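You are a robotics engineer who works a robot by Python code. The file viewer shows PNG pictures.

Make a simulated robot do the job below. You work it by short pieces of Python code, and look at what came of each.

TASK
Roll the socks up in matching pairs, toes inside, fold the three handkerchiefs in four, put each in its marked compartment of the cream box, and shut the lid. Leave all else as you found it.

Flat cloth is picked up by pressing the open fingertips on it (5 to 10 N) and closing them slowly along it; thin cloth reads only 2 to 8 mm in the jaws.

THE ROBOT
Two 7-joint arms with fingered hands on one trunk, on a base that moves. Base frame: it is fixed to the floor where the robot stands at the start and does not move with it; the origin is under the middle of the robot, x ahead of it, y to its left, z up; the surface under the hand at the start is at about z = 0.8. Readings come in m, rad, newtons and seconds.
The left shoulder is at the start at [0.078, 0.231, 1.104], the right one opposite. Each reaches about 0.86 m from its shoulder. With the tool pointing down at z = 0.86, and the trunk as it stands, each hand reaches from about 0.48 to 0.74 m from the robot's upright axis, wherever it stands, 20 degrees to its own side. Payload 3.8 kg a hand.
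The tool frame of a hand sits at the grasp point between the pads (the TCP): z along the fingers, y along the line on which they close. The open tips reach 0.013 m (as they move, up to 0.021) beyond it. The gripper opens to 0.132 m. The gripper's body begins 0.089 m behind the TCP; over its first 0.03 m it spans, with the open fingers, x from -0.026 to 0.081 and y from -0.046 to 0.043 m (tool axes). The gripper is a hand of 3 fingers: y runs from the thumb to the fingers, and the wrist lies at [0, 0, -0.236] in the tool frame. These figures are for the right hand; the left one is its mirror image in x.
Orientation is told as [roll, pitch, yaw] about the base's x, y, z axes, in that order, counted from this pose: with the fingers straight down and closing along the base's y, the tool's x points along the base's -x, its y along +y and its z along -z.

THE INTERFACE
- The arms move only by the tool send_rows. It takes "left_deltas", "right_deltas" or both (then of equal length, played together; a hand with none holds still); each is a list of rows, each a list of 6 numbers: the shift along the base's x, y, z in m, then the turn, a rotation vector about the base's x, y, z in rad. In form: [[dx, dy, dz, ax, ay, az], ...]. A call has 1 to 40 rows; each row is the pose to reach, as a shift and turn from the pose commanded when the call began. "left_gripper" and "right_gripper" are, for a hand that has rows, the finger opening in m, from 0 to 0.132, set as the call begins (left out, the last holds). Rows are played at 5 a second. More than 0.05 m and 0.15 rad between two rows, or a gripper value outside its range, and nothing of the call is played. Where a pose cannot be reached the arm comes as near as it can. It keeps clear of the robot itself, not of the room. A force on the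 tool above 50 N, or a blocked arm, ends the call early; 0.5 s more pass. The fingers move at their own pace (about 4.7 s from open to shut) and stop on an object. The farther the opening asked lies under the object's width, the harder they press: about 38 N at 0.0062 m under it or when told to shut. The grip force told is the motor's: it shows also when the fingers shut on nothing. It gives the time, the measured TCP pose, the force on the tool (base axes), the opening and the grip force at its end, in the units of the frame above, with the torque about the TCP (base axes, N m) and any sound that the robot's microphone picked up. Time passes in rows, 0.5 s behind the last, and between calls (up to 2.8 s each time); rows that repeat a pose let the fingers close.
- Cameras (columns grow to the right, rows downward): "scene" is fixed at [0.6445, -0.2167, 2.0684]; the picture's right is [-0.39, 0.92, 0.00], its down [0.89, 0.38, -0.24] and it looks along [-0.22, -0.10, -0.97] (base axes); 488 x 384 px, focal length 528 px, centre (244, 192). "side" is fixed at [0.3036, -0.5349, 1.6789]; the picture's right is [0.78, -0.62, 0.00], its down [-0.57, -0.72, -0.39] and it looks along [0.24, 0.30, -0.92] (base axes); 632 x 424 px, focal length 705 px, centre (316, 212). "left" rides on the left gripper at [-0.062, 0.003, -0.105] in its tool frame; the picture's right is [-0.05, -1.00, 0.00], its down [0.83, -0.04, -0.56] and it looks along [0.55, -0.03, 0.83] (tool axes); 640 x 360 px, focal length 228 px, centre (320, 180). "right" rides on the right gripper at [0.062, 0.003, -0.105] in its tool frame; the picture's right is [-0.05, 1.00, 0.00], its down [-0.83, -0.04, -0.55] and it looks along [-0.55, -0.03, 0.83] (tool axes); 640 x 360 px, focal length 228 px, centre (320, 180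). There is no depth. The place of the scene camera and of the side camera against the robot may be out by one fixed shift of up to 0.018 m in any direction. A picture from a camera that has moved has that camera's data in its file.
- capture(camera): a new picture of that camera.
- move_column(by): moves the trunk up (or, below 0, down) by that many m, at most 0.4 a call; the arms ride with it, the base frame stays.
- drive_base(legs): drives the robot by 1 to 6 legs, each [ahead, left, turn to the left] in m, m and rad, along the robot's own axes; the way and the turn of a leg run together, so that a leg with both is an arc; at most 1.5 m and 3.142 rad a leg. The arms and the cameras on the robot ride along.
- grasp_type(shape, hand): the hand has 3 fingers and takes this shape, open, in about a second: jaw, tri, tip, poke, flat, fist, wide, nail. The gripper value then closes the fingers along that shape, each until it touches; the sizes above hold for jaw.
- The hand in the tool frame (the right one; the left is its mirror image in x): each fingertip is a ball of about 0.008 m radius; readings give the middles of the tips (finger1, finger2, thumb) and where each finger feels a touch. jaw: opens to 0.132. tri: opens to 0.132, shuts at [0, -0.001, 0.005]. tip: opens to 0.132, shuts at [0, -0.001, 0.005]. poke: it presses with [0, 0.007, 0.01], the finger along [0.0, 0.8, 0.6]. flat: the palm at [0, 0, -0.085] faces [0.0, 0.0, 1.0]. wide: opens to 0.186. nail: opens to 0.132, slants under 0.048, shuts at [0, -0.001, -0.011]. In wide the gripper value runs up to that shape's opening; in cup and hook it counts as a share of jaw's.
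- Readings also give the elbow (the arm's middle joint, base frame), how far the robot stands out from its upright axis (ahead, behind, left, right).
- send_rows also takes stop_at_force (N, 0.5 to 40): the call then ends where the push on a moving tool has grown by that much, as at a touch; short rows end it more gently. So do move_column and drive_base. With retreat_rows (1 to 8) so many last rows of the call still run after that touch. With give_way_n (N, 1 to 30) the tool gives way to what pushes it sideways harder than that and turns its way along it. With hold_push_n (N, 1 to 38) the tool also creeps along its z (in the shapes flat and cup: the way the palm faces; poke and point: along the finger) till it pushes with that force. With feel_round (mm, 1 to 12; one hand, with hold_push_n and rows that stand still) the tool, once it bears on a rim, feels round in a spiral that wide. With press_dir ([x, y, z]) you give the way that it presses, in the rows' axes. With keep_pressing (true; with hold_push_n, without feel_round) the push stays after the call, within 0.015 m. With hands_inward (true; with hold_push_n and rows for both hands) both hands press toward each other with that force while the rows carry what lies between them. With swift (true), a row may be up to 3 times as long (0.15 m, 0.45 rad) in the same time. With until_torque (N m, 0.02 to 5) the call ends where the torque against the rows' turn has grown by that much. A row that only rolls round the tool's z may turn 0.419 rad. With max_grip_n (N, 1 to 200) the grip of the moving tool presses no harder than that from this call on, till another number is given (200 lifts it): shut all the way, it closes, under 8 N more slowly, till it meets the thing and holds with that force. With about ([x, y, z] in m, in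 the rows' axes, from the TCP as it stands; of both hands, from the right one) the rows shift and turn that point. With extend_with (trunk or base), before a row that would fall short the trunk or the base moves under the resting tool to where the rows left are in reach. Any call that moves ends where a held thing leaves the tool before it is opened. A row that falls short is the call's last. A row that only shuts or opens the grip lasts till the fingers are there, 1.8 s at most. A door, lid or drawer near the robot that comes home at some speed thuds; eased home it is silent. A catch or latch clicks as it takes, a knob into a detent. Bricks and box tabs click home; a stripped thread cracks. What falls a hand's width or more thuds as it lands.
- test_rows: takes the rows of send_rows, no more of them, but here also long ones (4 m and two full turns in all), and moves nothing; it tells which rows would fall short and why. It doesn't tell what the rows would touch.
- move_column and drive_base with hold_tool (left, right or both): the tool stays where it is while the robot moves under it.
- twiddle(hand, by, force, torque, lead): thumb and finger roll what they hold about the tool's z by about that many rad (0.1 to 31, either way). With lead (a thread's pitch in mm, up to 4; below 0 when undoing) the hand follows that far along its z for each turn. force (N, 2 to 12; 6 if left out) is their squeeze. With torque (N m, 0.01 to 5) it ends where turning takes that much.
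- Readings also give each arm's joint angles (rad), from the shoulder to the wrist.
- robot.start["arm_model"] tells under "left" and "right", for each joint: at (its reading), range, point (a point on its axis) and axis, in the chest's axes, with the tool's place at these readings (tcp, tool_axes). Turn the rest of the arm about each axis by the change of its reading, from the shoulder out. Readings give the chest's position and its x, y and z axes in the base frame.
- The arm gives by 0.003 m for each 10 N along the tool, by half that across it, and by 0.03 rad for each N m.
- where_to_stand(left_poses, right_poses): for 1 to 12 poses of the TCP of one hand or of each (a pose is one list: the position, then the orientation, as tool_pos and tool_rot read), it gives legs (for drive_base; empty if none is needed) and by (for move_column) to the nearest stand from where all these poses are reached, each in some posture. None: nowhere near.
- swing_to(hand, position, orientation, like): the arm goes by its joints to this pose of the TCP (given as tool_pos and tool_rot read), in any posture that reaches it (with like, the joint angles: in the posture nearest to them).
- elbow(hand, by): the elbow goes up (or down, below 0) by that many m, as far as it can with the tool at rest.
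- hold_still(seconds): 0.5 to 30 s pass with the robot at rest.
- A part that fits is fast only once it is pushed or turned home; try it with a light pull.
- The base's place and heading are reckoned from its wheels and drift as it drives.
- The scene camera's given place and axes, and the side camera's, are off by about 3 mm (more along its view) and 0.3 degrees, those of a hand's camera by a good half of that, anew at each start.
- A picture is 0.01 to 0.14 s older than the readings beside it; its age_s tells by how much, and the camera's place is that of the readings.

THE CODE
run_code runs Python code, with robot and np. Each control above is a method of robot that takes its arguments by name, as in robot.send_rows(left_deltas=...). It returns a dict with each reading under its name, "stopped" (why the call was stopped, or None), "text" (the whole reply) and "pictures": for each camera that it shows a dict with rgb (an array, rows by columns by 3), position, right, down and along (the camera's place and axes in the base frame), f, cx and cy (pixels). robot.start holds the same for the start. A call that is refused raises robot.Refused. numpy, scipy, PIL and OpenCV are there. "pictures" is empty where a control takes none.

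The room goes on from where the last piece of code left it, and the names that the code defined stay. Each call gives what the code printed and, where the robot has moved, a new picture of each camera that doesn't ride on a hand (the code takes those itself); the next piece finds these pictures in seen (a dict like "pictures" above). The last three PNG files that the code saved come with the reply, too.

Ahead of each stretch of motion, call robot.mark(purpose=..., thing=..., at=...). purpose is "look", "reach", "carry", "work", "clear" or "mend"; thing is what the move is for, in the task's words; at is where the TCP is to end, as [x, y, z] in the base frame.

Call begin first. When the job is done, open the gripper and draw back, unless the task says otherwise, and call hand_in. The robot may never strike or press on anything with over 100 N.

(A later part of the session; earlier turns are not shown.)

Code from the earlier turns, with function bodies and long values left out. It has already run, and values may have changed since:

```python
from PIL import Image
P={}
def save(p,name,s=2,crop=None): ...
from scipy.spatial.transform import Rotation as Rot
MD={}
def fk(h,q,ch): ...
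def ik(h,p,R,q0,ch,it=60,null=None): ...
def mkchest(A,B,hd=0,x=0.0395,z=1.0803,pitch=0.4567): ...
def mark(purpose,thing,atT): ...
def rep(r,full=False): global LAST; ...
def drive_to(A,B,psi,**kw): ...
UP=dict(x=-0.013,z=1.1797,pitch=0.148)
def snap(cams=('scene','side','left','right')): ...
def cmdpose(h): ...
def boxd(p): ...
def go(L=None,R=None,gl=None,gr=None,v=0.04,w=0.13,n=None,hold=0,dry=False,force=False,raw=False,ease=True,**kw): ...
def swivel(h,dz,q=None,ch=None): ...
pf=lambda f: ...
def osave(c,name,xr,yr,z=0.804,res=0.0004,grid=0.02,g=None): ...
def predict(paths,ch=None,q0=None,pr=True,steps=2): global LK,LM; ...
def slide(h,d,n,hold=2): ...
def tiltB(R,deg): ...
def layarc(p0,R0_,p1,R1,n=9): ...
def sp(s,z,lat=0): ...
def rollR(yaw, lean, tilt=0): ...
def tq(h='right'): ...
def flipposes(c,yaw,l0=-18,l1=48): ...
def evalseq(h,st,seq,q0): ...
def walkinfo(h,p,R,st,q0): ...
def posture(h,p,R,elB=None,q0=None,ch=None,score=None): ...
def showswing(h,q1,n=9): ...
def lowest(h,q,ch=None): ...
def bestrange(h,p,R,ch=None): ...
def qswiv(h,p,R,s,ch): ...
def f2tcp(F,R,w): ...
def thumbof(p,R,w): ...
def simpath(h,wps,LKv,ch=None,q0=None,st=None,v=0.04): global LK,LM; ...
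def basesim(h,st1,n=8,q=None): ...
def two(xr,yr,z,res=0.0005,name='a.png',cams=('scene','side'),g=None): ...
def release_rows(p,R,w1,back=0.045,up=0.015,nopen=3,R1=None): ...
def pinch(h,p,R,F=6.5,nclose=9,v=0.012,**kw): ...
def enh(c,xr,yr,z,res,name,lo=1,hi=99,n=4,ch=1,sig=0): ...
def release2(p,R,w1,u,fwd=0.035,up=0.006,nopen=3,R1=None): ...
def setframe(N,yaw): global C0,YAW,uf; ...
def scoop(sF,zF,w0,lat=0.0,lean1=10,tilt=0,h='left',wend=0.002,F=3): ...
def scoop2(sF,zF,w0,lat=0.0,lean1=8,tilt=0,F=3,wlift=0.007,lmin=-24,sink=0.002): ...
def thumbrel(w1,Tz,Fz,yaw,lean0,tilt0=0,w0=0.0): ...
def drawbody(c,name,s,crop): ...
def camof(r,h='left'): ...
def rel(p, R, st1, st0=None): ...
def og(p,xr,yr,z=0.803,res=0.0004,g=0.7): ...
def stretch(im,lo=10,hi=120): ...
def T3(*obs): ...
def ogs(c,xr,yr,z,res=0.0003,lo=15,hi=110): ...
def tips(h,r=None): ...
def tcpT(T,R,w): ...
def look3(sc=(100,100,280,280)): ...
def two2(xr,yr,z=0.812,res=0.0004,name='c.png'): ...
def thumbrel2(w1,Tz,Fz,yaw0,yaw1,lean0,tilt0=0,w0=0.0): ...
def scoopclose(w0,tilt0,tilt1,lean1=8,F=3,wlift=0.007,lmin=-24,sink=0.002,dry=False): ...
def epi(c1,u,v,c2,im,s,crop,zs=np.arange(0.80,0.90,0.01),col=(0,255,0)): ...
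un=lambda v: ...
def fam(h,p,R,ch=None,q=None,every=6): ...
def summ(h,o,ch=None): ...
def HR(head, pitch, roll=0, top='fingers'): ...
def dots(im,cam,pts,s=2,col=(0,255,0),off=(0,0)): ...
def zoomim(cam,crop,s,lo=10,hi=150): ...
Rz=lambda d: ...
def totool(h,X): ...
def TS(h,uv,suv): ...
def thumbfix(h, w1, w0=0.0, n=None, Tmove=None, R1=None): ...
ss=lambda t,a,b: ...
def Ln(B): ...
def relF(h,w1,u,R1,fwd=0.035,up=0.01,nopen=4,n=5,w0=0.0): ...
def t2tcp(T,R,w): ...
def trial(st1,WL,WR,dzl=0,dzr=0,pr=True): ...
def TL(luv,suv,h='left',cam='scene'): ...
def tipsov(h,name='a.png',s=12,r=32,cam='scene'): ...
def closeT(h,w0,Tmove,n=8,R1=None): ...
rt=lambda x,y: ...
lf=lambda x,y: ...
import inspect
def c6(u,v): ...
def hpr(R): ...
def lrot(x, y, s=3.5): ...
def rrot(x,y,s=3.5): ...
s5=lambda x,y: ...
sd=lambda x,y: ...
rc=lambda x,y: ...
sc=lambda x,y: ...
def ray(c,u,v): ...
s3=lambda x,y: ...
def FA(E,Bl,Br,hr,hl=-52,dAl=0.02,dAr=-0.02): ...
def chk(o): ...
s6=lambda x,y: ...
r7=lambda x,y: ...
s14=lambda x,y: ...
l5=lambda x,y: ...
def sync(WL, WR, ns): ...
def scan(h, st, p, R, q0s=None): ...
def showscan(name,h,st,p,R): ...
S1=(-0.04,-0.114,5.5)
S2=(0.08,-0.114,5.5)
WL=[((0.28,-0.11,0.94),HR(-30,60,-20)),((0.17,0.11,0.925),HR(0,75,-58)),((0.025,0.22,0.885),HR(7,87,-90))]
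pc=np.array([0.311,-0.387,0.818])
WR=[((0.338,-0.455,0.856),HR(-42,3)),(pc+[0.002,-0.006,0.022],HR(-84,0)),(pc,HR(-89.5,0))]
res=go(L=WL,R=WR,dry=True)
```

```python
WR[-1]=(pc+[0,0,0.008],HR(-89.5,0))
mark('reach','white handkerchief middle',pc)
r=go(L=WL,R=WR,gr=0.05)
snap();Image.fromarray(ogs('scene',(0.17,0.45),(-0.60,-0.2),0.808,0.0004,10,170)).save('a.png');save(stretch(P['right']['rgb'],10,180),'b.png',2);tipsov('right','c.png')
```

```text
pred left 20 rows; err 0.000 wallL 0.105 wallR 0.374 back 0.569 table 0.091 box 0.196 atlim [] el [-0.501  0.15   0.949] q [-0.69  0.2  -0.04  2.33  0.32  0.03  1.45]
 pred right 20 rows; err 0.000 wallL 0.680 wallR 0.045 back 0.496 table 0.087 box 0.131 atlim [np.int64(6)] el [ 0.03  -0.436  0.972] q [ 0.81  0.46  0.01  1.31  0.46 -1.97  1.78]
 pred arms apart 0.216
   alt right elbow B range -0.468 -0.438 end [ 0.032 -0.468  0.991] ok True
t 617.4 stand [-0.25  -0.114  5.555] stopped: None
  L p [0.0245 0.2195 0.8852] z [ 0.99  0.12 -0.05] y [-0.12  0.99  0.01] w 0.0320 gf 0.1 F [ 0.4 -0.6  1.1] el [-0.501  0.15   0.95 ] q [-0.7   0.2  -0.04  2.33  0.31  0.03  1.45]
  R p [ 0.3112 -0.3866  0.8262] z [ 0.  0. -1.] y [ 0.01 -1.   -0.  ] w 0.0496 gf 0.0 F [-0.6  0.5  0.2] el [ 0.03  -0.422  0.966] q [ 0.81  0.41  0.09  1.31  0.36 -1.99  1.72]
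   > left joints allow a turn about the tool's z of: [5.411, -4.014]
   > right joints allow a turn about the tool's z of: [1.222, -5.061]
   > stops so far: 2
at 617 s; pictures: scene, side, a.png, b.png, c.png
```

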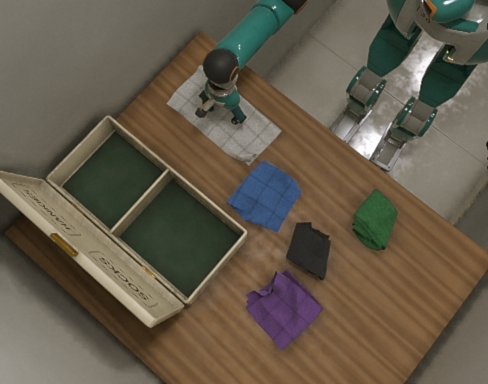

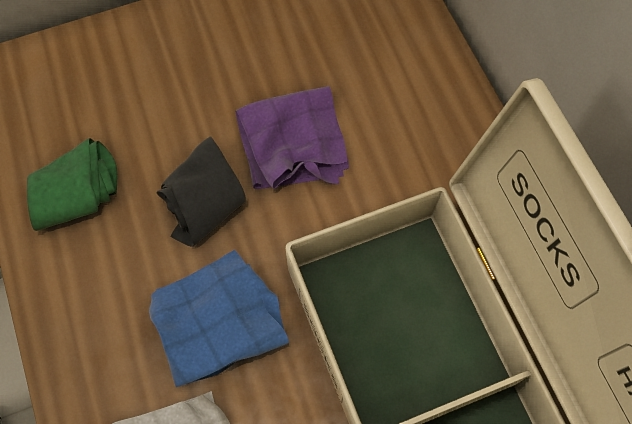

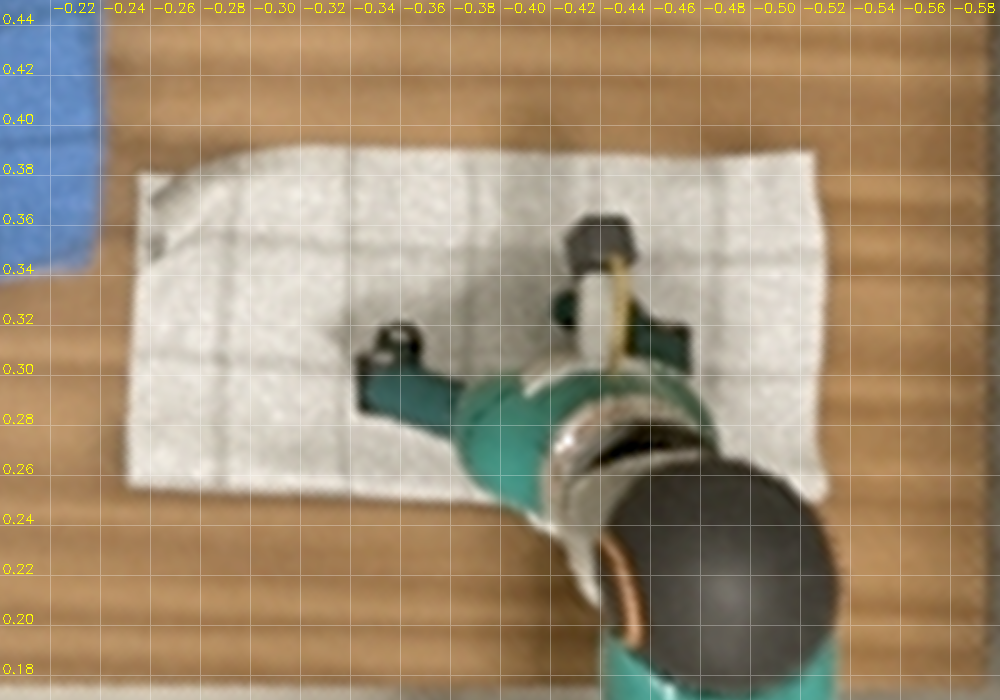

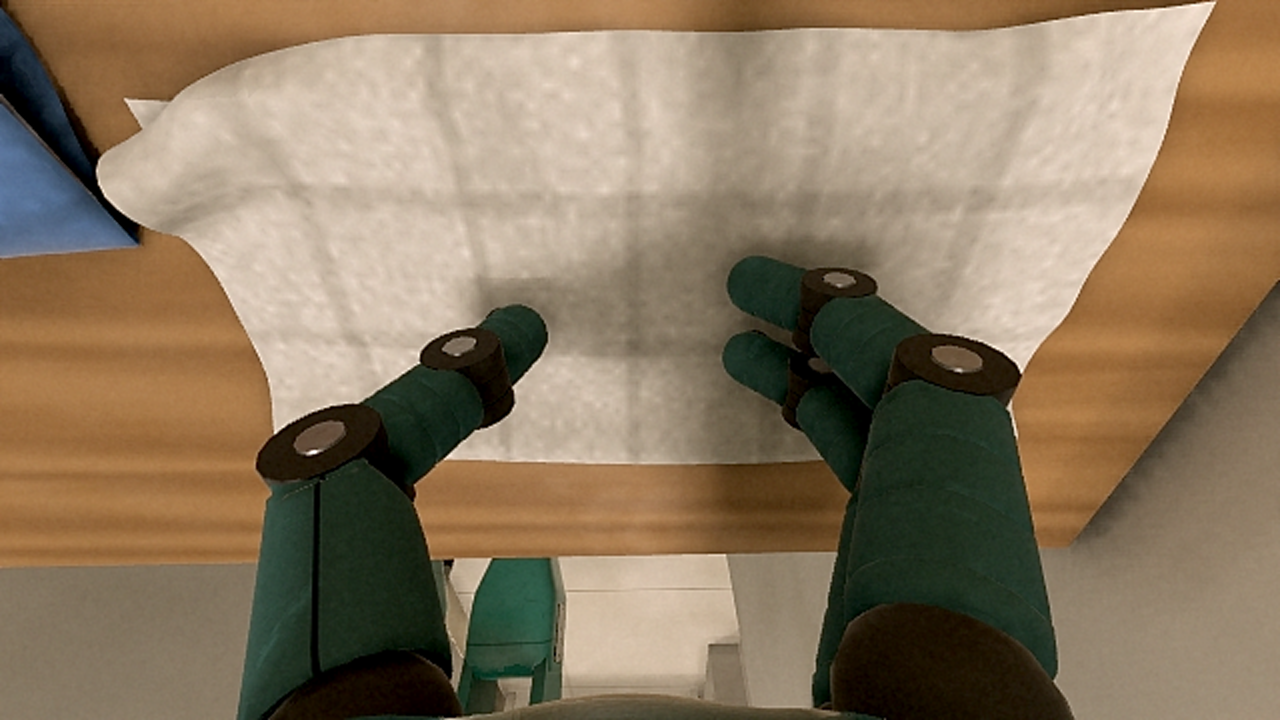

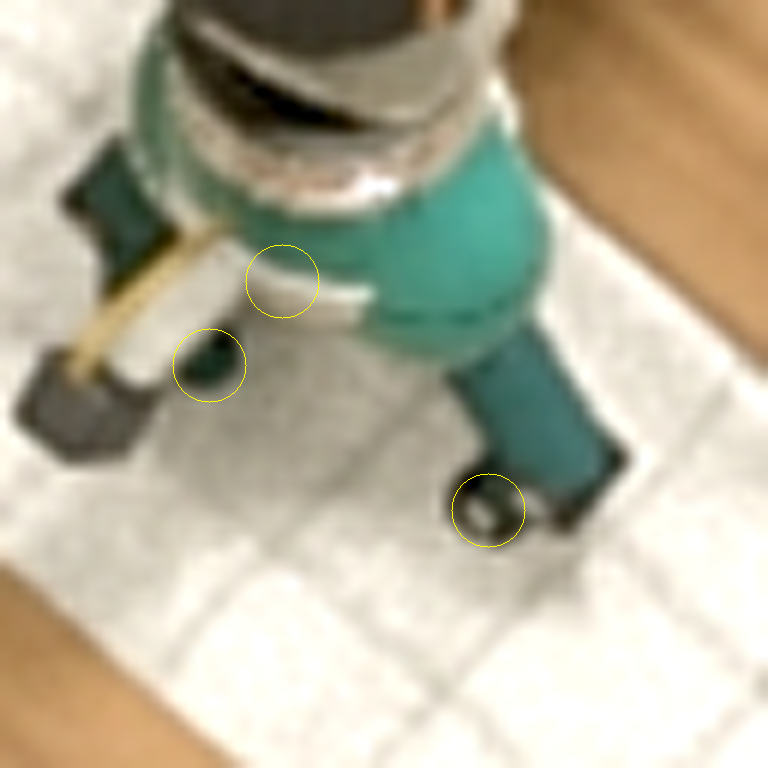

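```python
p,R=cmdpose('right')
r=go(R=[((0.312,-0.386,0.813),R)],v=0.008)
r=go(R=[],n=4,hold_push_n=7,force=True);print(tq(),tips('right'))
```

```text
pred right 3 rows; err 0.000 wallL 0.686 wallR 0.114 back 0.501 table 0.074 box 0.126 atlim [np.int64(6)] el [ 0.027 -0.42   0.963] q [ 0.8   0.4   0.08  1.29  0.36 -1.95  1.72]
   alt right elbow B range -0.441 -0.428 end [ 0.028 -0.441  0.972] ok True
t 618.4 stand [-0.25  -0.114  5.555] stopped: None
  L p [0.0245 0.2194 0.8851] z [ 0.99  0.12 -0.05] y [-0.12  0.99  0.01] w 0.0320 gf 0.0 F [ 0.6 -0.6  1. ] el [-0.501  0.15   0.95 ] q [-0.7   0.2  -0.04  2.33  0.31  0.03  1.45]
  R p [ 0.3115 -0.3865  0.8128] z [ 0.  0. -1.] y [ 0.01 -1.   -0.  ] w 0.0496 gf 0.0 F [-0.6  0.5  0.1] el [ 0.026 -0.421  0.963] q [ 0.8   0.4   0.08  1.29  0.35 -1.96  1.71]
   > right joints allow a turn about the tool's z of: [1.92, -5.061]
   > stops so far: 2
 pred right 4 rows; err 0.000 wallL 0.686 wallR 0.115 back 0.501 table 0.074 box 0.126 atlim [] el [ 0.027 -0.42   0.963] q [ 0.8   0.4   0.08  1.28  0.35 -1.95  1.71]
   alt right elbow B range -0.445 -0.426 end [ 0.028 -0.445  0.974] ok True
t 619.5 stand [-0.25  -0.114  5.555] stopped: None
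  L p [0.0238 0.2194 0.8848] z [ 0.99  0.12 -0.05] y [-0.12  0.99  0.01] w 0.0320 gf 0.0 F [ 0.4 -0.6  0.9] el [-0.501  0.15   0.95 ] q [-0.7   0.2  -0.04  2.33  0.31  0.03  1.45]
  R p [ 0.312  -0.3865  0.8098] z [ 0.01 -0.   -1.  ] y [ 0.01 -1.    0.  ] w 0.0503 gf 0.0 F [-2.3 -0.1  9.3] el [ 0.026 -0.419  0.962] q [ 0.8   0.4   0.08  1.28  0.35 -1.94  1.71]
   > left_mean force: [0.32, -0.71, 1.0]
   > right_mean force: [-1.26, 0.56, 4.82]
   > right joints allow a turn about the tool's z of: [1.92, -5.061]
   > stops so far: 2
[-0.243  0.061  0.039] ['right_fingertips: [[0.0124, 0.0328, 0.0049], [-0.0121, 0.0332, 0.0052], [0.0002, -0.034, 0.0042]]']
at 620 s; pictures: scene, side
```

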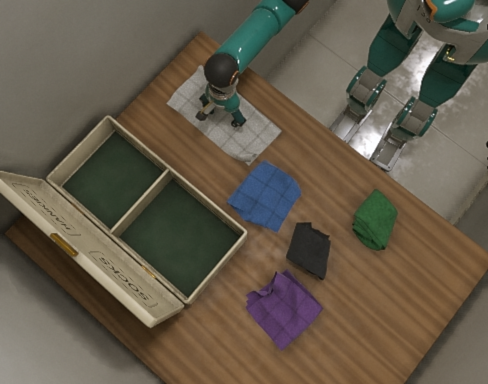

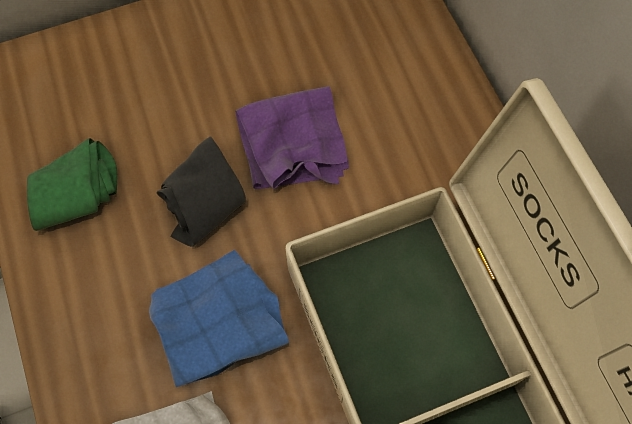

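```python
p,R=cmdpose('right')
r=go(R=[(p,HR(-89.5,1.1))],n=2,hold_push_n=7,force=True);print(tq(),tips('right'))
r=go(R=[],gr=0.0,n=11,hold_push_n=7,max_grip_n=15,force=True);print(tq(),tips('right'))
snap();Image.fromarray(ogs('scene',(0.17,0.45),(-0.60,-0.2),0.808,0.0004,10,170)).save('a.png');save(stretch(P['right']['rgb'],10,180),'b.png',2)
```

```text
pred right 2 rows; err 0.000 wallL 0.684 wallR 0.116 back 0.501 table 0.067 box 0.124 atlim [] el [ 0.026 -0.418  0.963] q [ 0.8   0.39  0.06  1.27  0.33 -1.94  1.72]
   alt right elbow B range -0.429 -0.424 end [ 0.027 -0.429  0.967] ok True
t 620.5 stand [-0.25  -0.114  5.555] stopped: None
  L p [0.024  0.2195 0.8852] z [ 0.99  0.12 -0.05] y [-0.12  0.99  0.01] w 0.0320 gf 0.0 F [ 0.4 -0.4  1. ] el [-0.501  0.15   0.95 ] q [-0.7   0.2  -0.04  2.33  0.31  0.03  1.45]
  R p [ 0.3123 -0.386   0.8105] z [-0.   -0.01 -1.  ] y [ 0.01 -1.    0.01] w 0.0490 gf 0.0 F [-1.9  0.1  6.6] el [ 0.028 -0.419  0.964] q [ 0.81  0.4   0.07  1.27  0.34 -1.95  1.72]
   > right joints allow a turn about the tool's z of: [1.92, -5.061]
   > stops so far: 2
[ 0.058  0.056 -0.019] ['right_fingertips: [[0.0124, 0.0328, 0.0049], [-0.011, 0.0327, 0.0053], [0.0002, -0.034, 0.0042]]']
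 pred right 11 rows; err 0.000 wallL 0.685 wallR 0.116 back 0.501 table 0.067 box 0.125 atlim [] el [ 0.026 -0.419  0.963] q [ 0.8   0.4   0.07  1.27  0.34 -1.94  1.71]
   alt right elbow B range -0.474 -0.424 end [ 0.031 -0.474  0.995] ok True
t 625.3 stand [-0.25  -0.114  5.555] stopped: None
  L p [0.024  0.2195 0.8853] z [ 0.99  0.12 -0.05] y [-0.12  0.99  0.01] w 0.0320 gf 0.1 F [ 0.6 -0.6  1.1] el [-0.501  0.15   0.95 ] q [-0.7   0.2  -0.04  2.33  0.31  0.03  1.45]
  R p [ 0.313  -0.3861  0.8107] z [ 0.   -0.01 -1.  ] y [ 0.01 -1.    0.01] w 0.0000 gf 14.8 F [-0.8  0.5  7.1] el [ 0.028 -0.419  0.964] q [ 0.8   0.4   0.07  1.27  0.34 -1.95  1.72]
   > left_mean force: [0.26, -0.67, 0.99]
   > right_mean force: [-0.42, 0.46, 6.58]
   > right joints allow a turn about the tool's z of: [1.92, -5.061]
   > stops so far: 2
[-0.042  0.106  0.001] ['right_fingertips: [[0.0122, 0.0038, 0.0062], [-0.0116, 0.0043, 0.0051], [0.0002, -0.01, 0.0048]]']
at 625 s; pictures: scene, side, a.png, b.png
```

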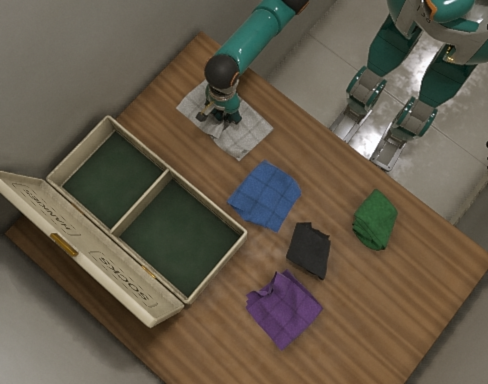

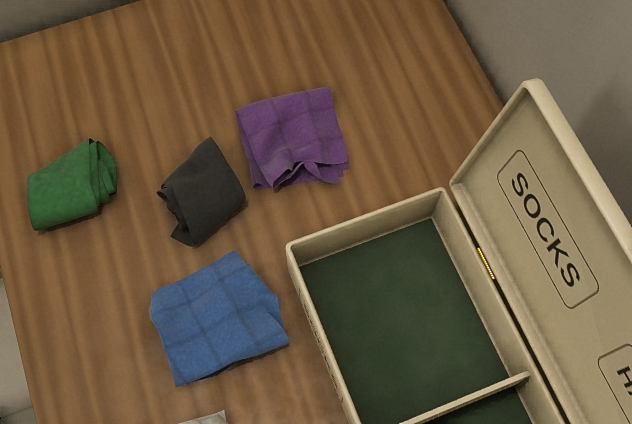

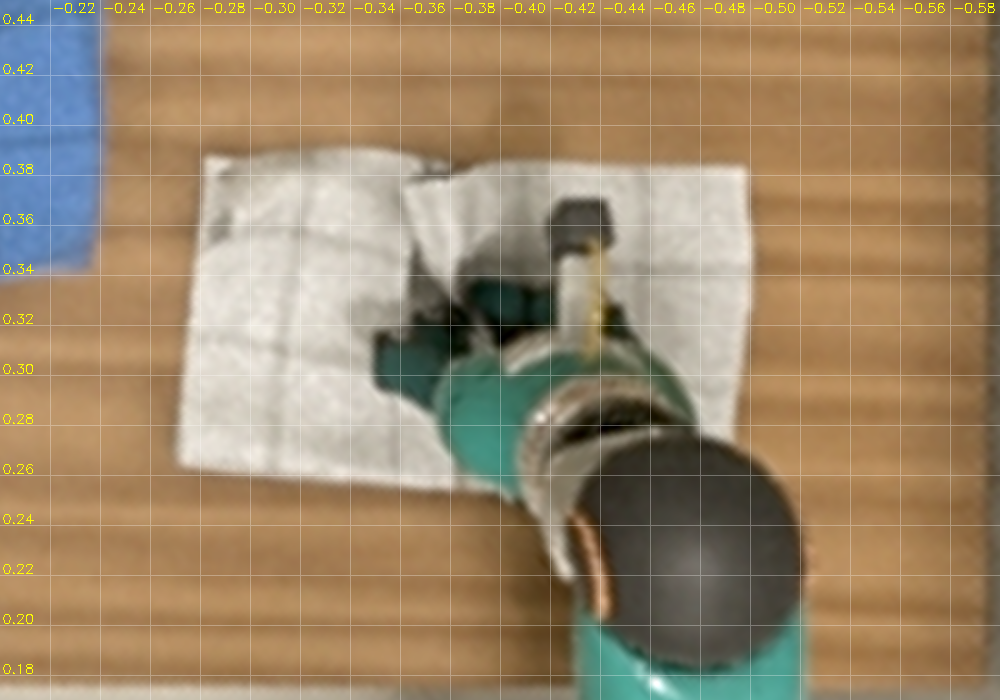

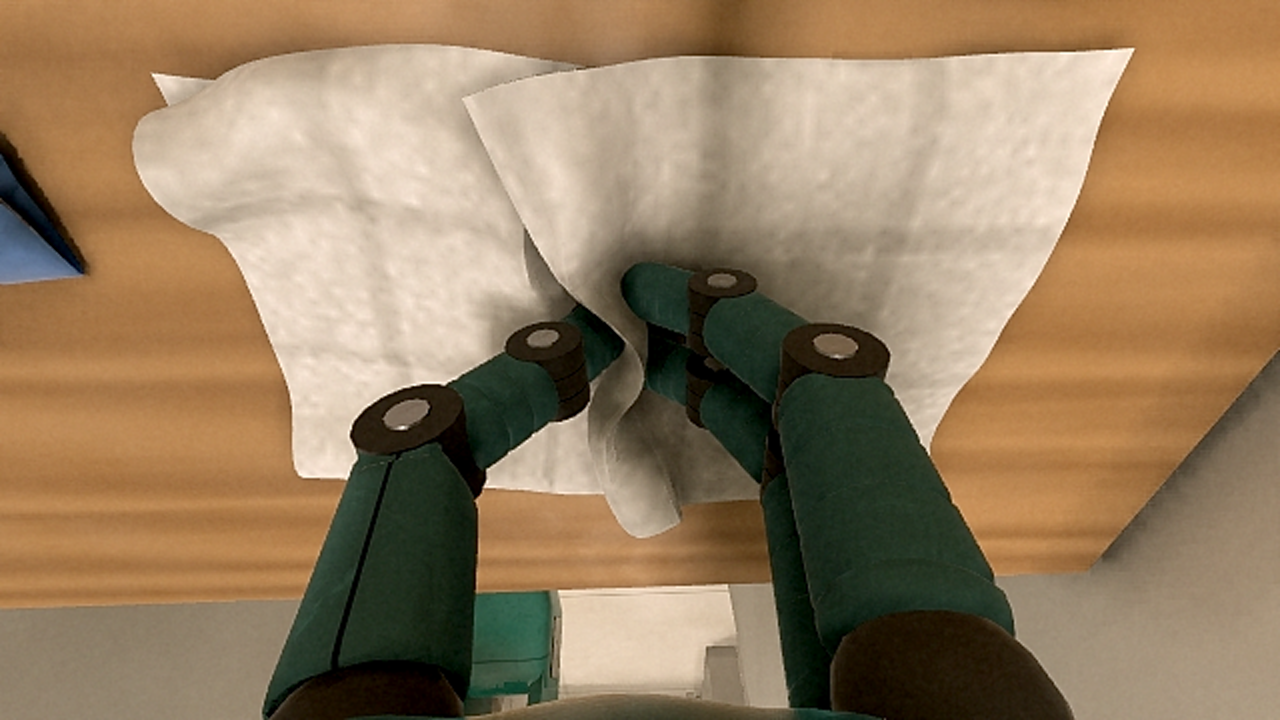

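```python
def LN(yaw,lean,dirn=0):
    # vertical hand turned to yaw, then leaned so that it points toward heading dirn
    d=np.radians(dirn);ax=np.array([np.sin(d),-np.cos(d),0]);return Rot.from_rotvec(ax*np.radians(lean)).as_matrix()@HR(yaw,0)
print(np.abs(LN(0,30)-HR(0,30)).max())
W=[((0.315,-0.386,0.86),LN(-89.5,5)),((0.325,-0.388,0.94),LN(-86,17)),((0.38,-0.42,1.005),LN(-45,30)),((0.44,-0.463,1.035),LN(0,36))]
for lk in (0.,1.):
    ok,o=simpath('right',W,lk,v=0.02);print(ok,summ('right',o),chk(o))
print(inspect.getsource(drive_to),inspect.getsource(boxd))
```

```text
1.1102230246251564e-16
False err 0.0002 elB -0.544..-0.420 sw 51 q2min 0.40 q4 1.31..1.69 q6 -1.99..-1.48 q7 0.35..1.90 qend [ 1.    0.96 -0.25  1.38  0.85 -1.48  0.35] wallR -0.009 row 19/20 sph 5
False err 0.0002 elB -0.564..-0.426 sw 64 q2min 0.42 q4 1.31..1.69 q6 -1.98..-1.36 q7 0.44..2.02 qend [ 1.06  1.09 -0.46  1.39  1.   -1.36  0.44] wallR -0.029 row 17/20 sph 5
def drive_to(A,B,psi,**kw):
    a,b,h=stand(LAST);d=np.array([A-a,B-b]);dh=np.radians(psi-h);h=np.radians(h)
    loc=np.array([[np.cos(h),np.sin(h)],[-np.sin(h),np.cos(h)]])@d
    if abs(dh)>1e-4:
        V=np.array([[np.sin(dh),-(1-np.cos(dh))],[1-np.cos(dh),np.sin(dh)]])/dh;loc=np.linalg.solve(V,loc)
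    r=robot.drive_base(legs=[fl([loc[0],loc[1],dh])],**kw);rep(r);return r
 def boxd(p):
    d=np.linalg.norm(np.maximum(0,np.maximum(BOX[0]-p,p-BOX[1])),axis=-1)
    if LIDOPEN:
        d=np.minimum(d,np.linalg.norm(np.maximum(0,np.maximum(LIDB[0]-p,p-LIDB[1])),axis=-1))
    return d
at 625 s; pictures: scene, side
```

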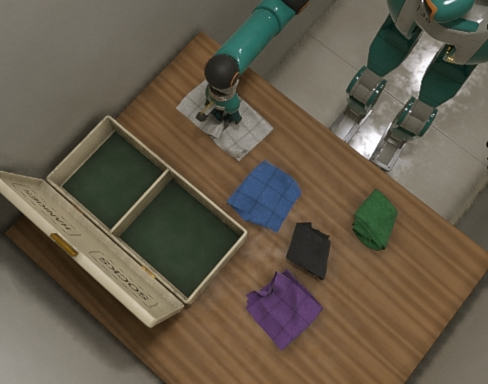

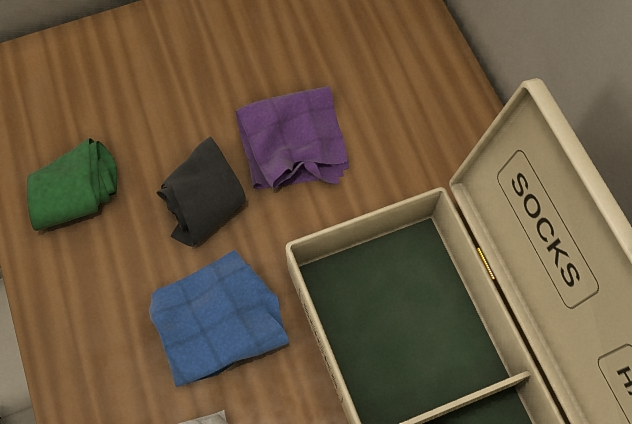

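```python
best=[]
for a1,l1 in ((0.318,3),(0.325,4),(0.33,8)):
  for a2,l2,y2 in ((0.35,12,-85),(0.37,12,-75),(0.35,22,-75),(0.37,22,-60)):
    for a3,l3,y3 in ((0.42,28,-35),(0.42,40,-35),(0.42,40,-10)):
        W=[((a1,-0.386,0.86),LN(-89.5,l1)),((a2,-0.388,0.935),LN(y2,l2)),((a3,-0.41,1.0),LN(y3,l3)),((0.45,-0.44,1.035),LN(0,42))]
        rr=[]
        for lk in (0.,1.):
            ok,o=simpath('right',W,lk,v=0.02);rr.append((min(x[2][3][1] for x in o),lowest('right',o[-1][0])))
        best.append((min(rr[0][0],rr[1][0]),np.round(rr,3).tolist(),(a1,l1,a2,l2,y2,a3,l3,y3)))
best.sort(reverse=True)
for b in best[:8]+best[-2:]: print(b)
```

```text
(np.float64(-0.547617337548869), [[-0.519, 41.631], [-0.548, 55.247]], (0.33, 8, 0.37, 22, -60, 0.42, 28, -35))
(np.float64(-0.5501616461972303), [[-0.523, 43.028], [-0.55, 56.681]], (0.33, 8, 0.37, 22, -60, 0.42, 40, -35))
(np.float64(-0.5503357431819549), [[-0.526, 44.644], [-0.55, 56.793]], (0.325, 4, 0.37, 22, -60, 0.42, 28, -35))
(np.float64(-0.5504678087453039), [[-0.522, 42.917], [-0.55, 56.849]], (0.33, 8, 0.37, 22, -60, 0.42, 40, -10))
(np.float64(-0.5522580578889136), [[-0.52, 41.934], [-0.552, 57.926]], (0.33, 8, 0.35, 22, -75, 0.42, 28, -35))
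(np.float64(-0.5525179938240536), [[-0.534, 48.346], [-0.553, 58.082]], (0.318, 3, 0.37, 22, -60, 0.42, 28, -35))
(np.float64(-0.552837826069454), [[-0.529, 45.925], [-0.553, 58.263]], (0.325, 4, 0.37, 22, -60, 0.42, 40, -35))
(np.float64(-0.5531398875016236), [[-0.529, 45.736], [-0.553, 58.383]], (0.325, 4, 0.37, 22, -60, 0.42, 40, -10))
(np.float64(-0.5657220227664537), [[-0.542, 52.328], [-0.566, 66.644]], (0.325, 4, 0.35, 12, -85, 0.42, 40, -10))
(np.float64(-0.5665547700119288), [[-0.544, 53.518], [-0.567, 67.257]], (0.318, 3, 0.35, 12, -85, 0.42, 40, -10))
at 625 s; pictures: scene, side
```

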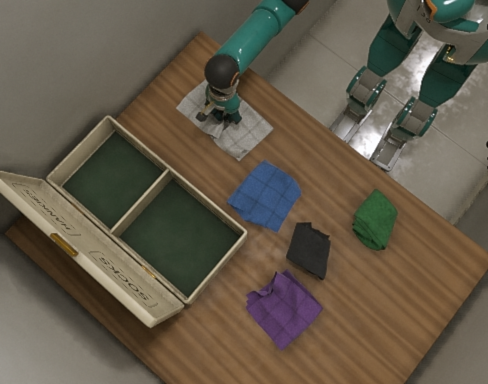

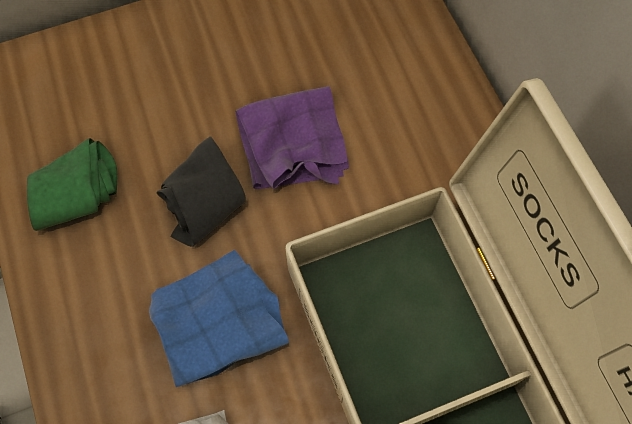

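```python
W=[((0.322,-0.386,0.86),LN(-89.5,6)),((0.35,-0.375,0.935),LN(-78,18)),((0.40,-0.345,1.0),LN(-38,30)),((0.435,-0.33,1.035),LN(0,40))]
for lk in (0.,1.):
    ok,o=simpath('right',W,lk,v=0.02);print(ok,summ('right',o),chk(o),[round(x[2][3][1],3) for x in o])
```

```text
True err 0.0002 elB -0.480..-0.420 sw 46 q2min 0.40 q4 1.31..1.58 q6 -1.99..-1.58 q7 0.58..1.76 qend [ 1.05  0.73 -0.32  1.55  0.6  -1.58  0.58] wallR 0.055 row 18/19 sph 5 [np.float64(-0.42), np.float64(-0.422), np.float64(-0.43), np.float64(-0.439), np.float64(-0.441), np.float64(-0.443), np.float64(-0.445), np.float64(-0.448), np.float64(-0.451), np.float64(-0.453), np.float64(-0.455), np.float64(-0.458), np.float64(-0.461), np.float64(-0.464), np.float64(-0.466), np.float64(-0.47), np.float64(-0.473), np.float64(-0.478), np.float64(-0.48)]
False err 0.0002 elB -0.512..-0.425 sw 62 q2min 0.42 q4 1.31..1.58 q6 -1.96..-1.45 q7 0.74..1.86 qend [ 1.14  0.9  -0.56  1.56  0.78 -1.45  0.74] wallR 0.023 row 18/19 sph 5 [np.float64(-0.425), np.float64(-0.435), np.float64(-0.445), np.float64(-0.458), np.float64(-0.471), np.float64(-0.483), np.float64(-0.493), np.float64(-0.501), np.float64(-0.505), np.float64(-0.506), np.float64(-0.506), np.float64(-0.505), np.float64(-0.506), np.float64(-0.506), np.float64(-0.506), np.float64(-0.507), np.float64(-0.508), np.float64(-0.511), np.float64(-0.512)]
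at 625 s; pictures: scene, side
```

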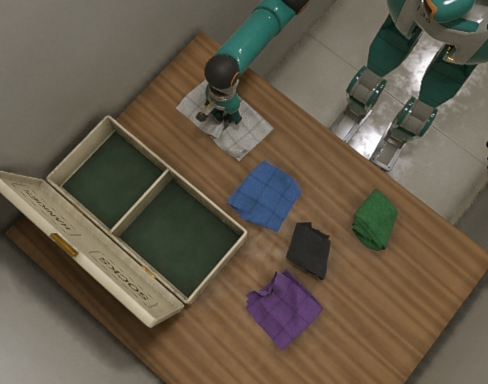

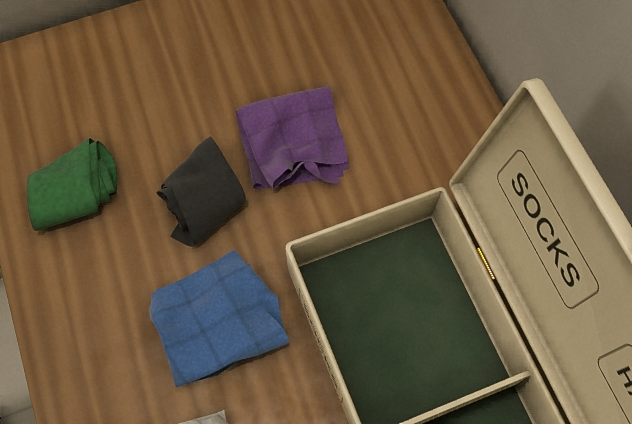

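```python
mark('work','white handkerchief',W[-1][0])
r=go(R=W,v=0.02,hold=1);print(tips('right'))
snap();save(P['side'],'a.png',3,(100,200,400,424));save(stretch(P['right']['rgb'],10,180),'b.png',2);save(stretch(P['left']['rgb'],10,200),'c.png',2)
```

```text
pred right 20 rows; err 0.000 wallL 0.603 wallR 0.055 back 0.489 table 0.077 box 0.128 atlim [np.int64(6)] el [ 0.072 -0.48   1.066] q [ 1.05  0.73 -0.32  1.55  0.6  -1.58  0.58]
   alt right elbow B range -0.512 -0.425 end [ 0.071 -0.512  1.11 ] ok False
t 629.5 stand [-0.25  -0.114  5.555] stopped: None
  L p [0.0245 0.2191 0.8851] z [ 0.99  0.12 -0.05] y [-0.12  0.99  0.01] w 0.0320 gf 0.0 F [ 0.6 -0.5  1.3] el [-0.501  0.15   0.95 ] q [-0.7   0.2  -0.04  2.33  0.31  0.03  1.45]
  R p [ 0.4347 -0.3307  1.0343] z [ 0.64 -0.01 -0.77] y [0.77 0.   0.64] w 0.0000 gf 15.1 F [-1.3  0.3 -0.3] el [ 0.073 -0.473  1.057] q [ 1.04  0.7  -0.27  1.56  0.56 -1.61  0.55]
   > right joints allow a turn about the tool's z of: [3.665, -4.014]
   > stops so far: 2
['right_fingertips: [[0.0122, 0.003, 0.0051], [-0.0121, 0.0031, 0.0047], [0.0004, -0.0091, 0.004]]']
at 630 s; pictures: scene, side, a.png, b.png, c.png
```

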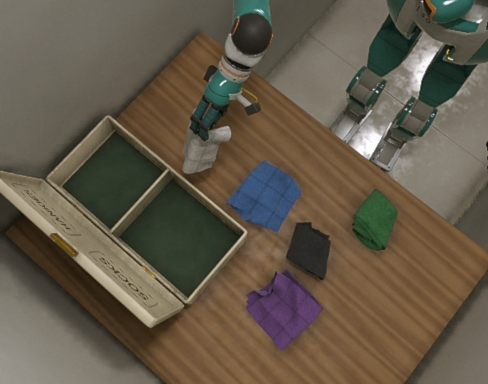

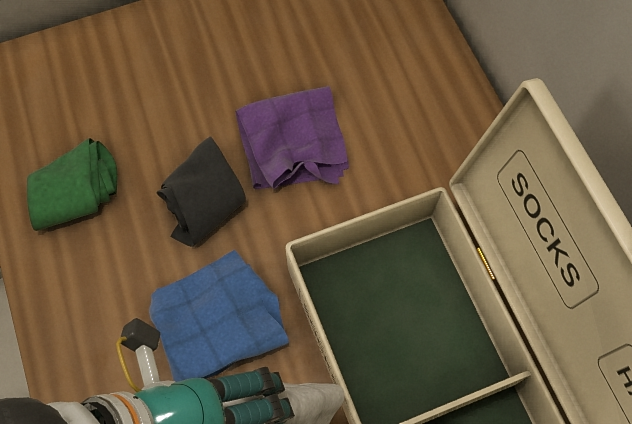

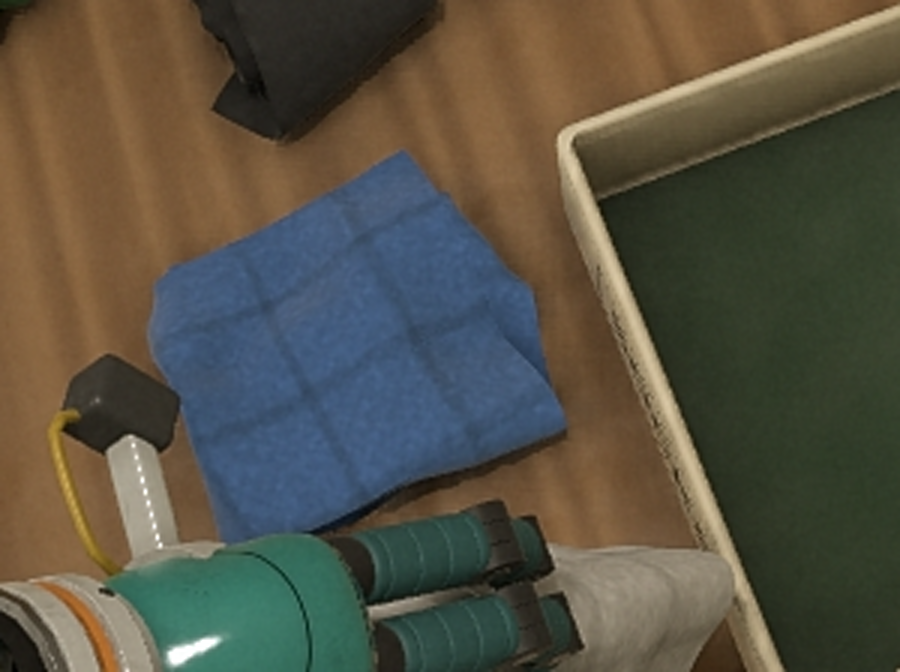

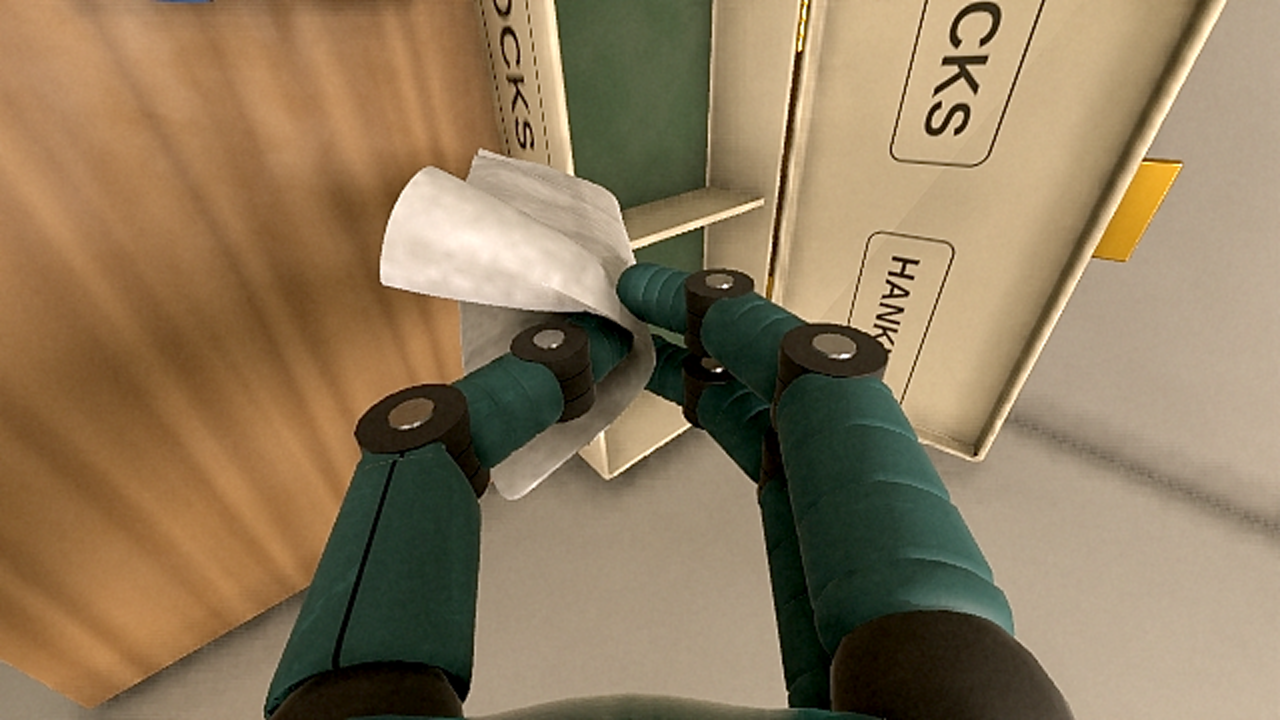

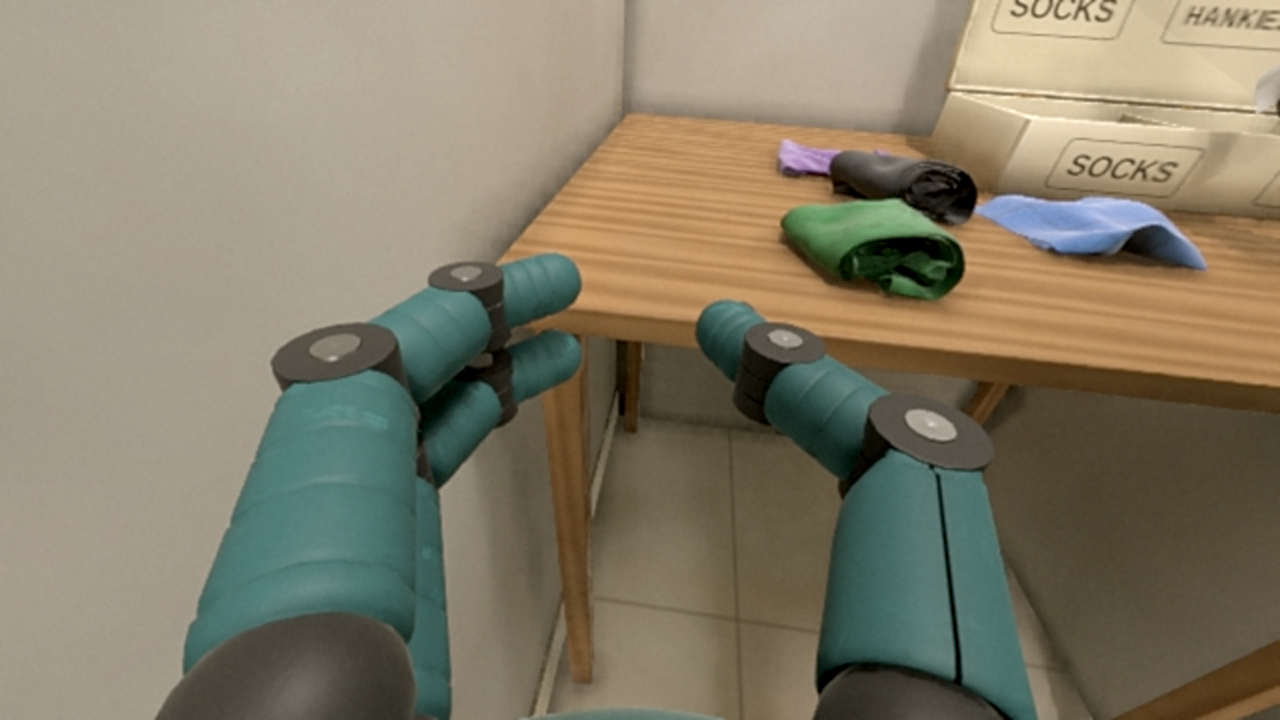

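```python
def laypath(Bc,zf=0.0,Aw=0.718):
    # crest goes round the far floor corner like a ladder
    return [((Aw-0.085,Bc,1.0+zf),HR(0,34)),((Aw-0.06,Bc,0.955+zf),HR(0,32)),((Aw-0.055,Bc,0.925+zf),HR(0,30)),((Aw-0.085,Bc,0.895+zf),HR(0,25)),((Aw-0.112,Bc,0.86+zf),HR(0,16)),((Aw-0.122,Bc,0.828+zf),HR(0,8))]
for dz in (-0.03,-0.04,-0.05):
    print(swivel('right',dz).round(2))
    o=trial(S1,None,laypath(-0.464),0,dz);print(chk(o['right']))
```

```text
[ 1.01  0.52 -0.06  1.56  0.36 -1.7   0.38]
  r dz -0.03 sw0 28 False err 0.0001 elB -0.495..-0.444 sw 31 q2min 0.55 q4 0.94..1.56 q6 -1.70..-1.49 q7 0.04..0.35 qend [ 0.95  0.6  -0.03  0.94  0.53 -1.65  0.04] tb 0.088 box 0.002
wallR 0.040 row 3/10 sph 5
[ 1.01  0.44  0.03  1.56  0.27 -1.72  0.29]
  r dz -0.04 sw0 21 False err 0.0001 elB -0.475..-0.422 sw 23 q2min 0.47 q4 0.94..1.56 q6 -1.73..-1.52 q7 -0.01..0.26 qend [ 0.95  0.55  0.08  0.94  0.41 -1.67 -0.01] tb 0.088 box 0.002
wallR 0.060 row 3/10 sph 5
[ 1.02  0.31  0.17  1.56  0.11 -1.75  0.15]
  r dz -0.05 sw0 10 False err 0.0001 elB -0.442..-0.386 sw 12 q2min 0.34 q4 0.94..1.56 q6 -1.77..-1.55 q7 -0.09..0.12 qend [ 0.96  0.46  0.25  0.94  0.23 -1.7  -0.09] tb 0.088 box 0.002
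wallR 0.086 row 6/10 sph 3
at 630 s; pictures: none, as the robot has not moved
```

```python
mark('carry','white handkerchief',(0.645,-0.33,1.035))
r=robot.elbow(hand='right',by=-0.045);rep(r)
r=drive_to(-0.04,-0.114,5.5,stop_at_force=15) if False else drive_to(-0.04,-0.114,5.5)
print(tips('right'))
snap();save(P['side'],'a.png',2);save(stretch(P['right']['rgb'],10,180),'b.png',2);tipsov('right','c.png',r=40,s=10)
```

```text
t 631.2 stand [-0.25  -0.114  5.555] stopped: None
  L p [0.0244 0.219  0.8852] z [ 0.99  0.12 -0.05] y [-0.12  0.99  0.01] w 0.0320 gf 0.0 F [ 0.6 -0.6  1.1] el [-0.501  0.15   0.95 ] q [-0.7   0.2  -0.04  2.33  0.31  0.03  1.45]
  R p [ 0.4345 -0.3309  1.035 ] z [ 0.64 -0.   -0.77] y [ 0.77 -0.    0.64] w 0.0000 gf 14.5 F [-1.5  0.5 -0.4] el [ 0.073 -0.404  1.017] q [ 1.01  0.42  0.04  1.55  0.25 -1.73  0.28]
   > stops so far: 2
t 633.4 stand [-0.034 -0.113  5.727] stopped: None
  L p [0.2357 0.2192 0.8849] z [ 0.99  0.12 -0.05] y [-0.12  0.99  0.01] w 0.0320 gf 0.1 F [ 0.7 -0.3  1.4] el [-0.29   0.151  0.95 ] q [-0.7   0.2  -0.04  2.33  0.31  0.03  1.45]
  R p [ 0.6446 -0.3316  1.0343] z [ 0.64 -0.   -0.77] y [ 0.77 -0.    0.64] w 0.0000 gf 15.4 F [-1.2  0.3 -0.4] el [ 0.282 -0.405  1.017] q [ 1.01  0.42  0.04  1.55  0.25 -1.73  0.28]
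   > stops so far: 2
['right_fingertips: [[0.0122, 0.003, 0.0051], [-0.0121, 0.0031, 0.0047], [0.0004, -0.0091, 0.004]]']
at 634 s; pictures: scene, side, a.png, b.png, c.png
```

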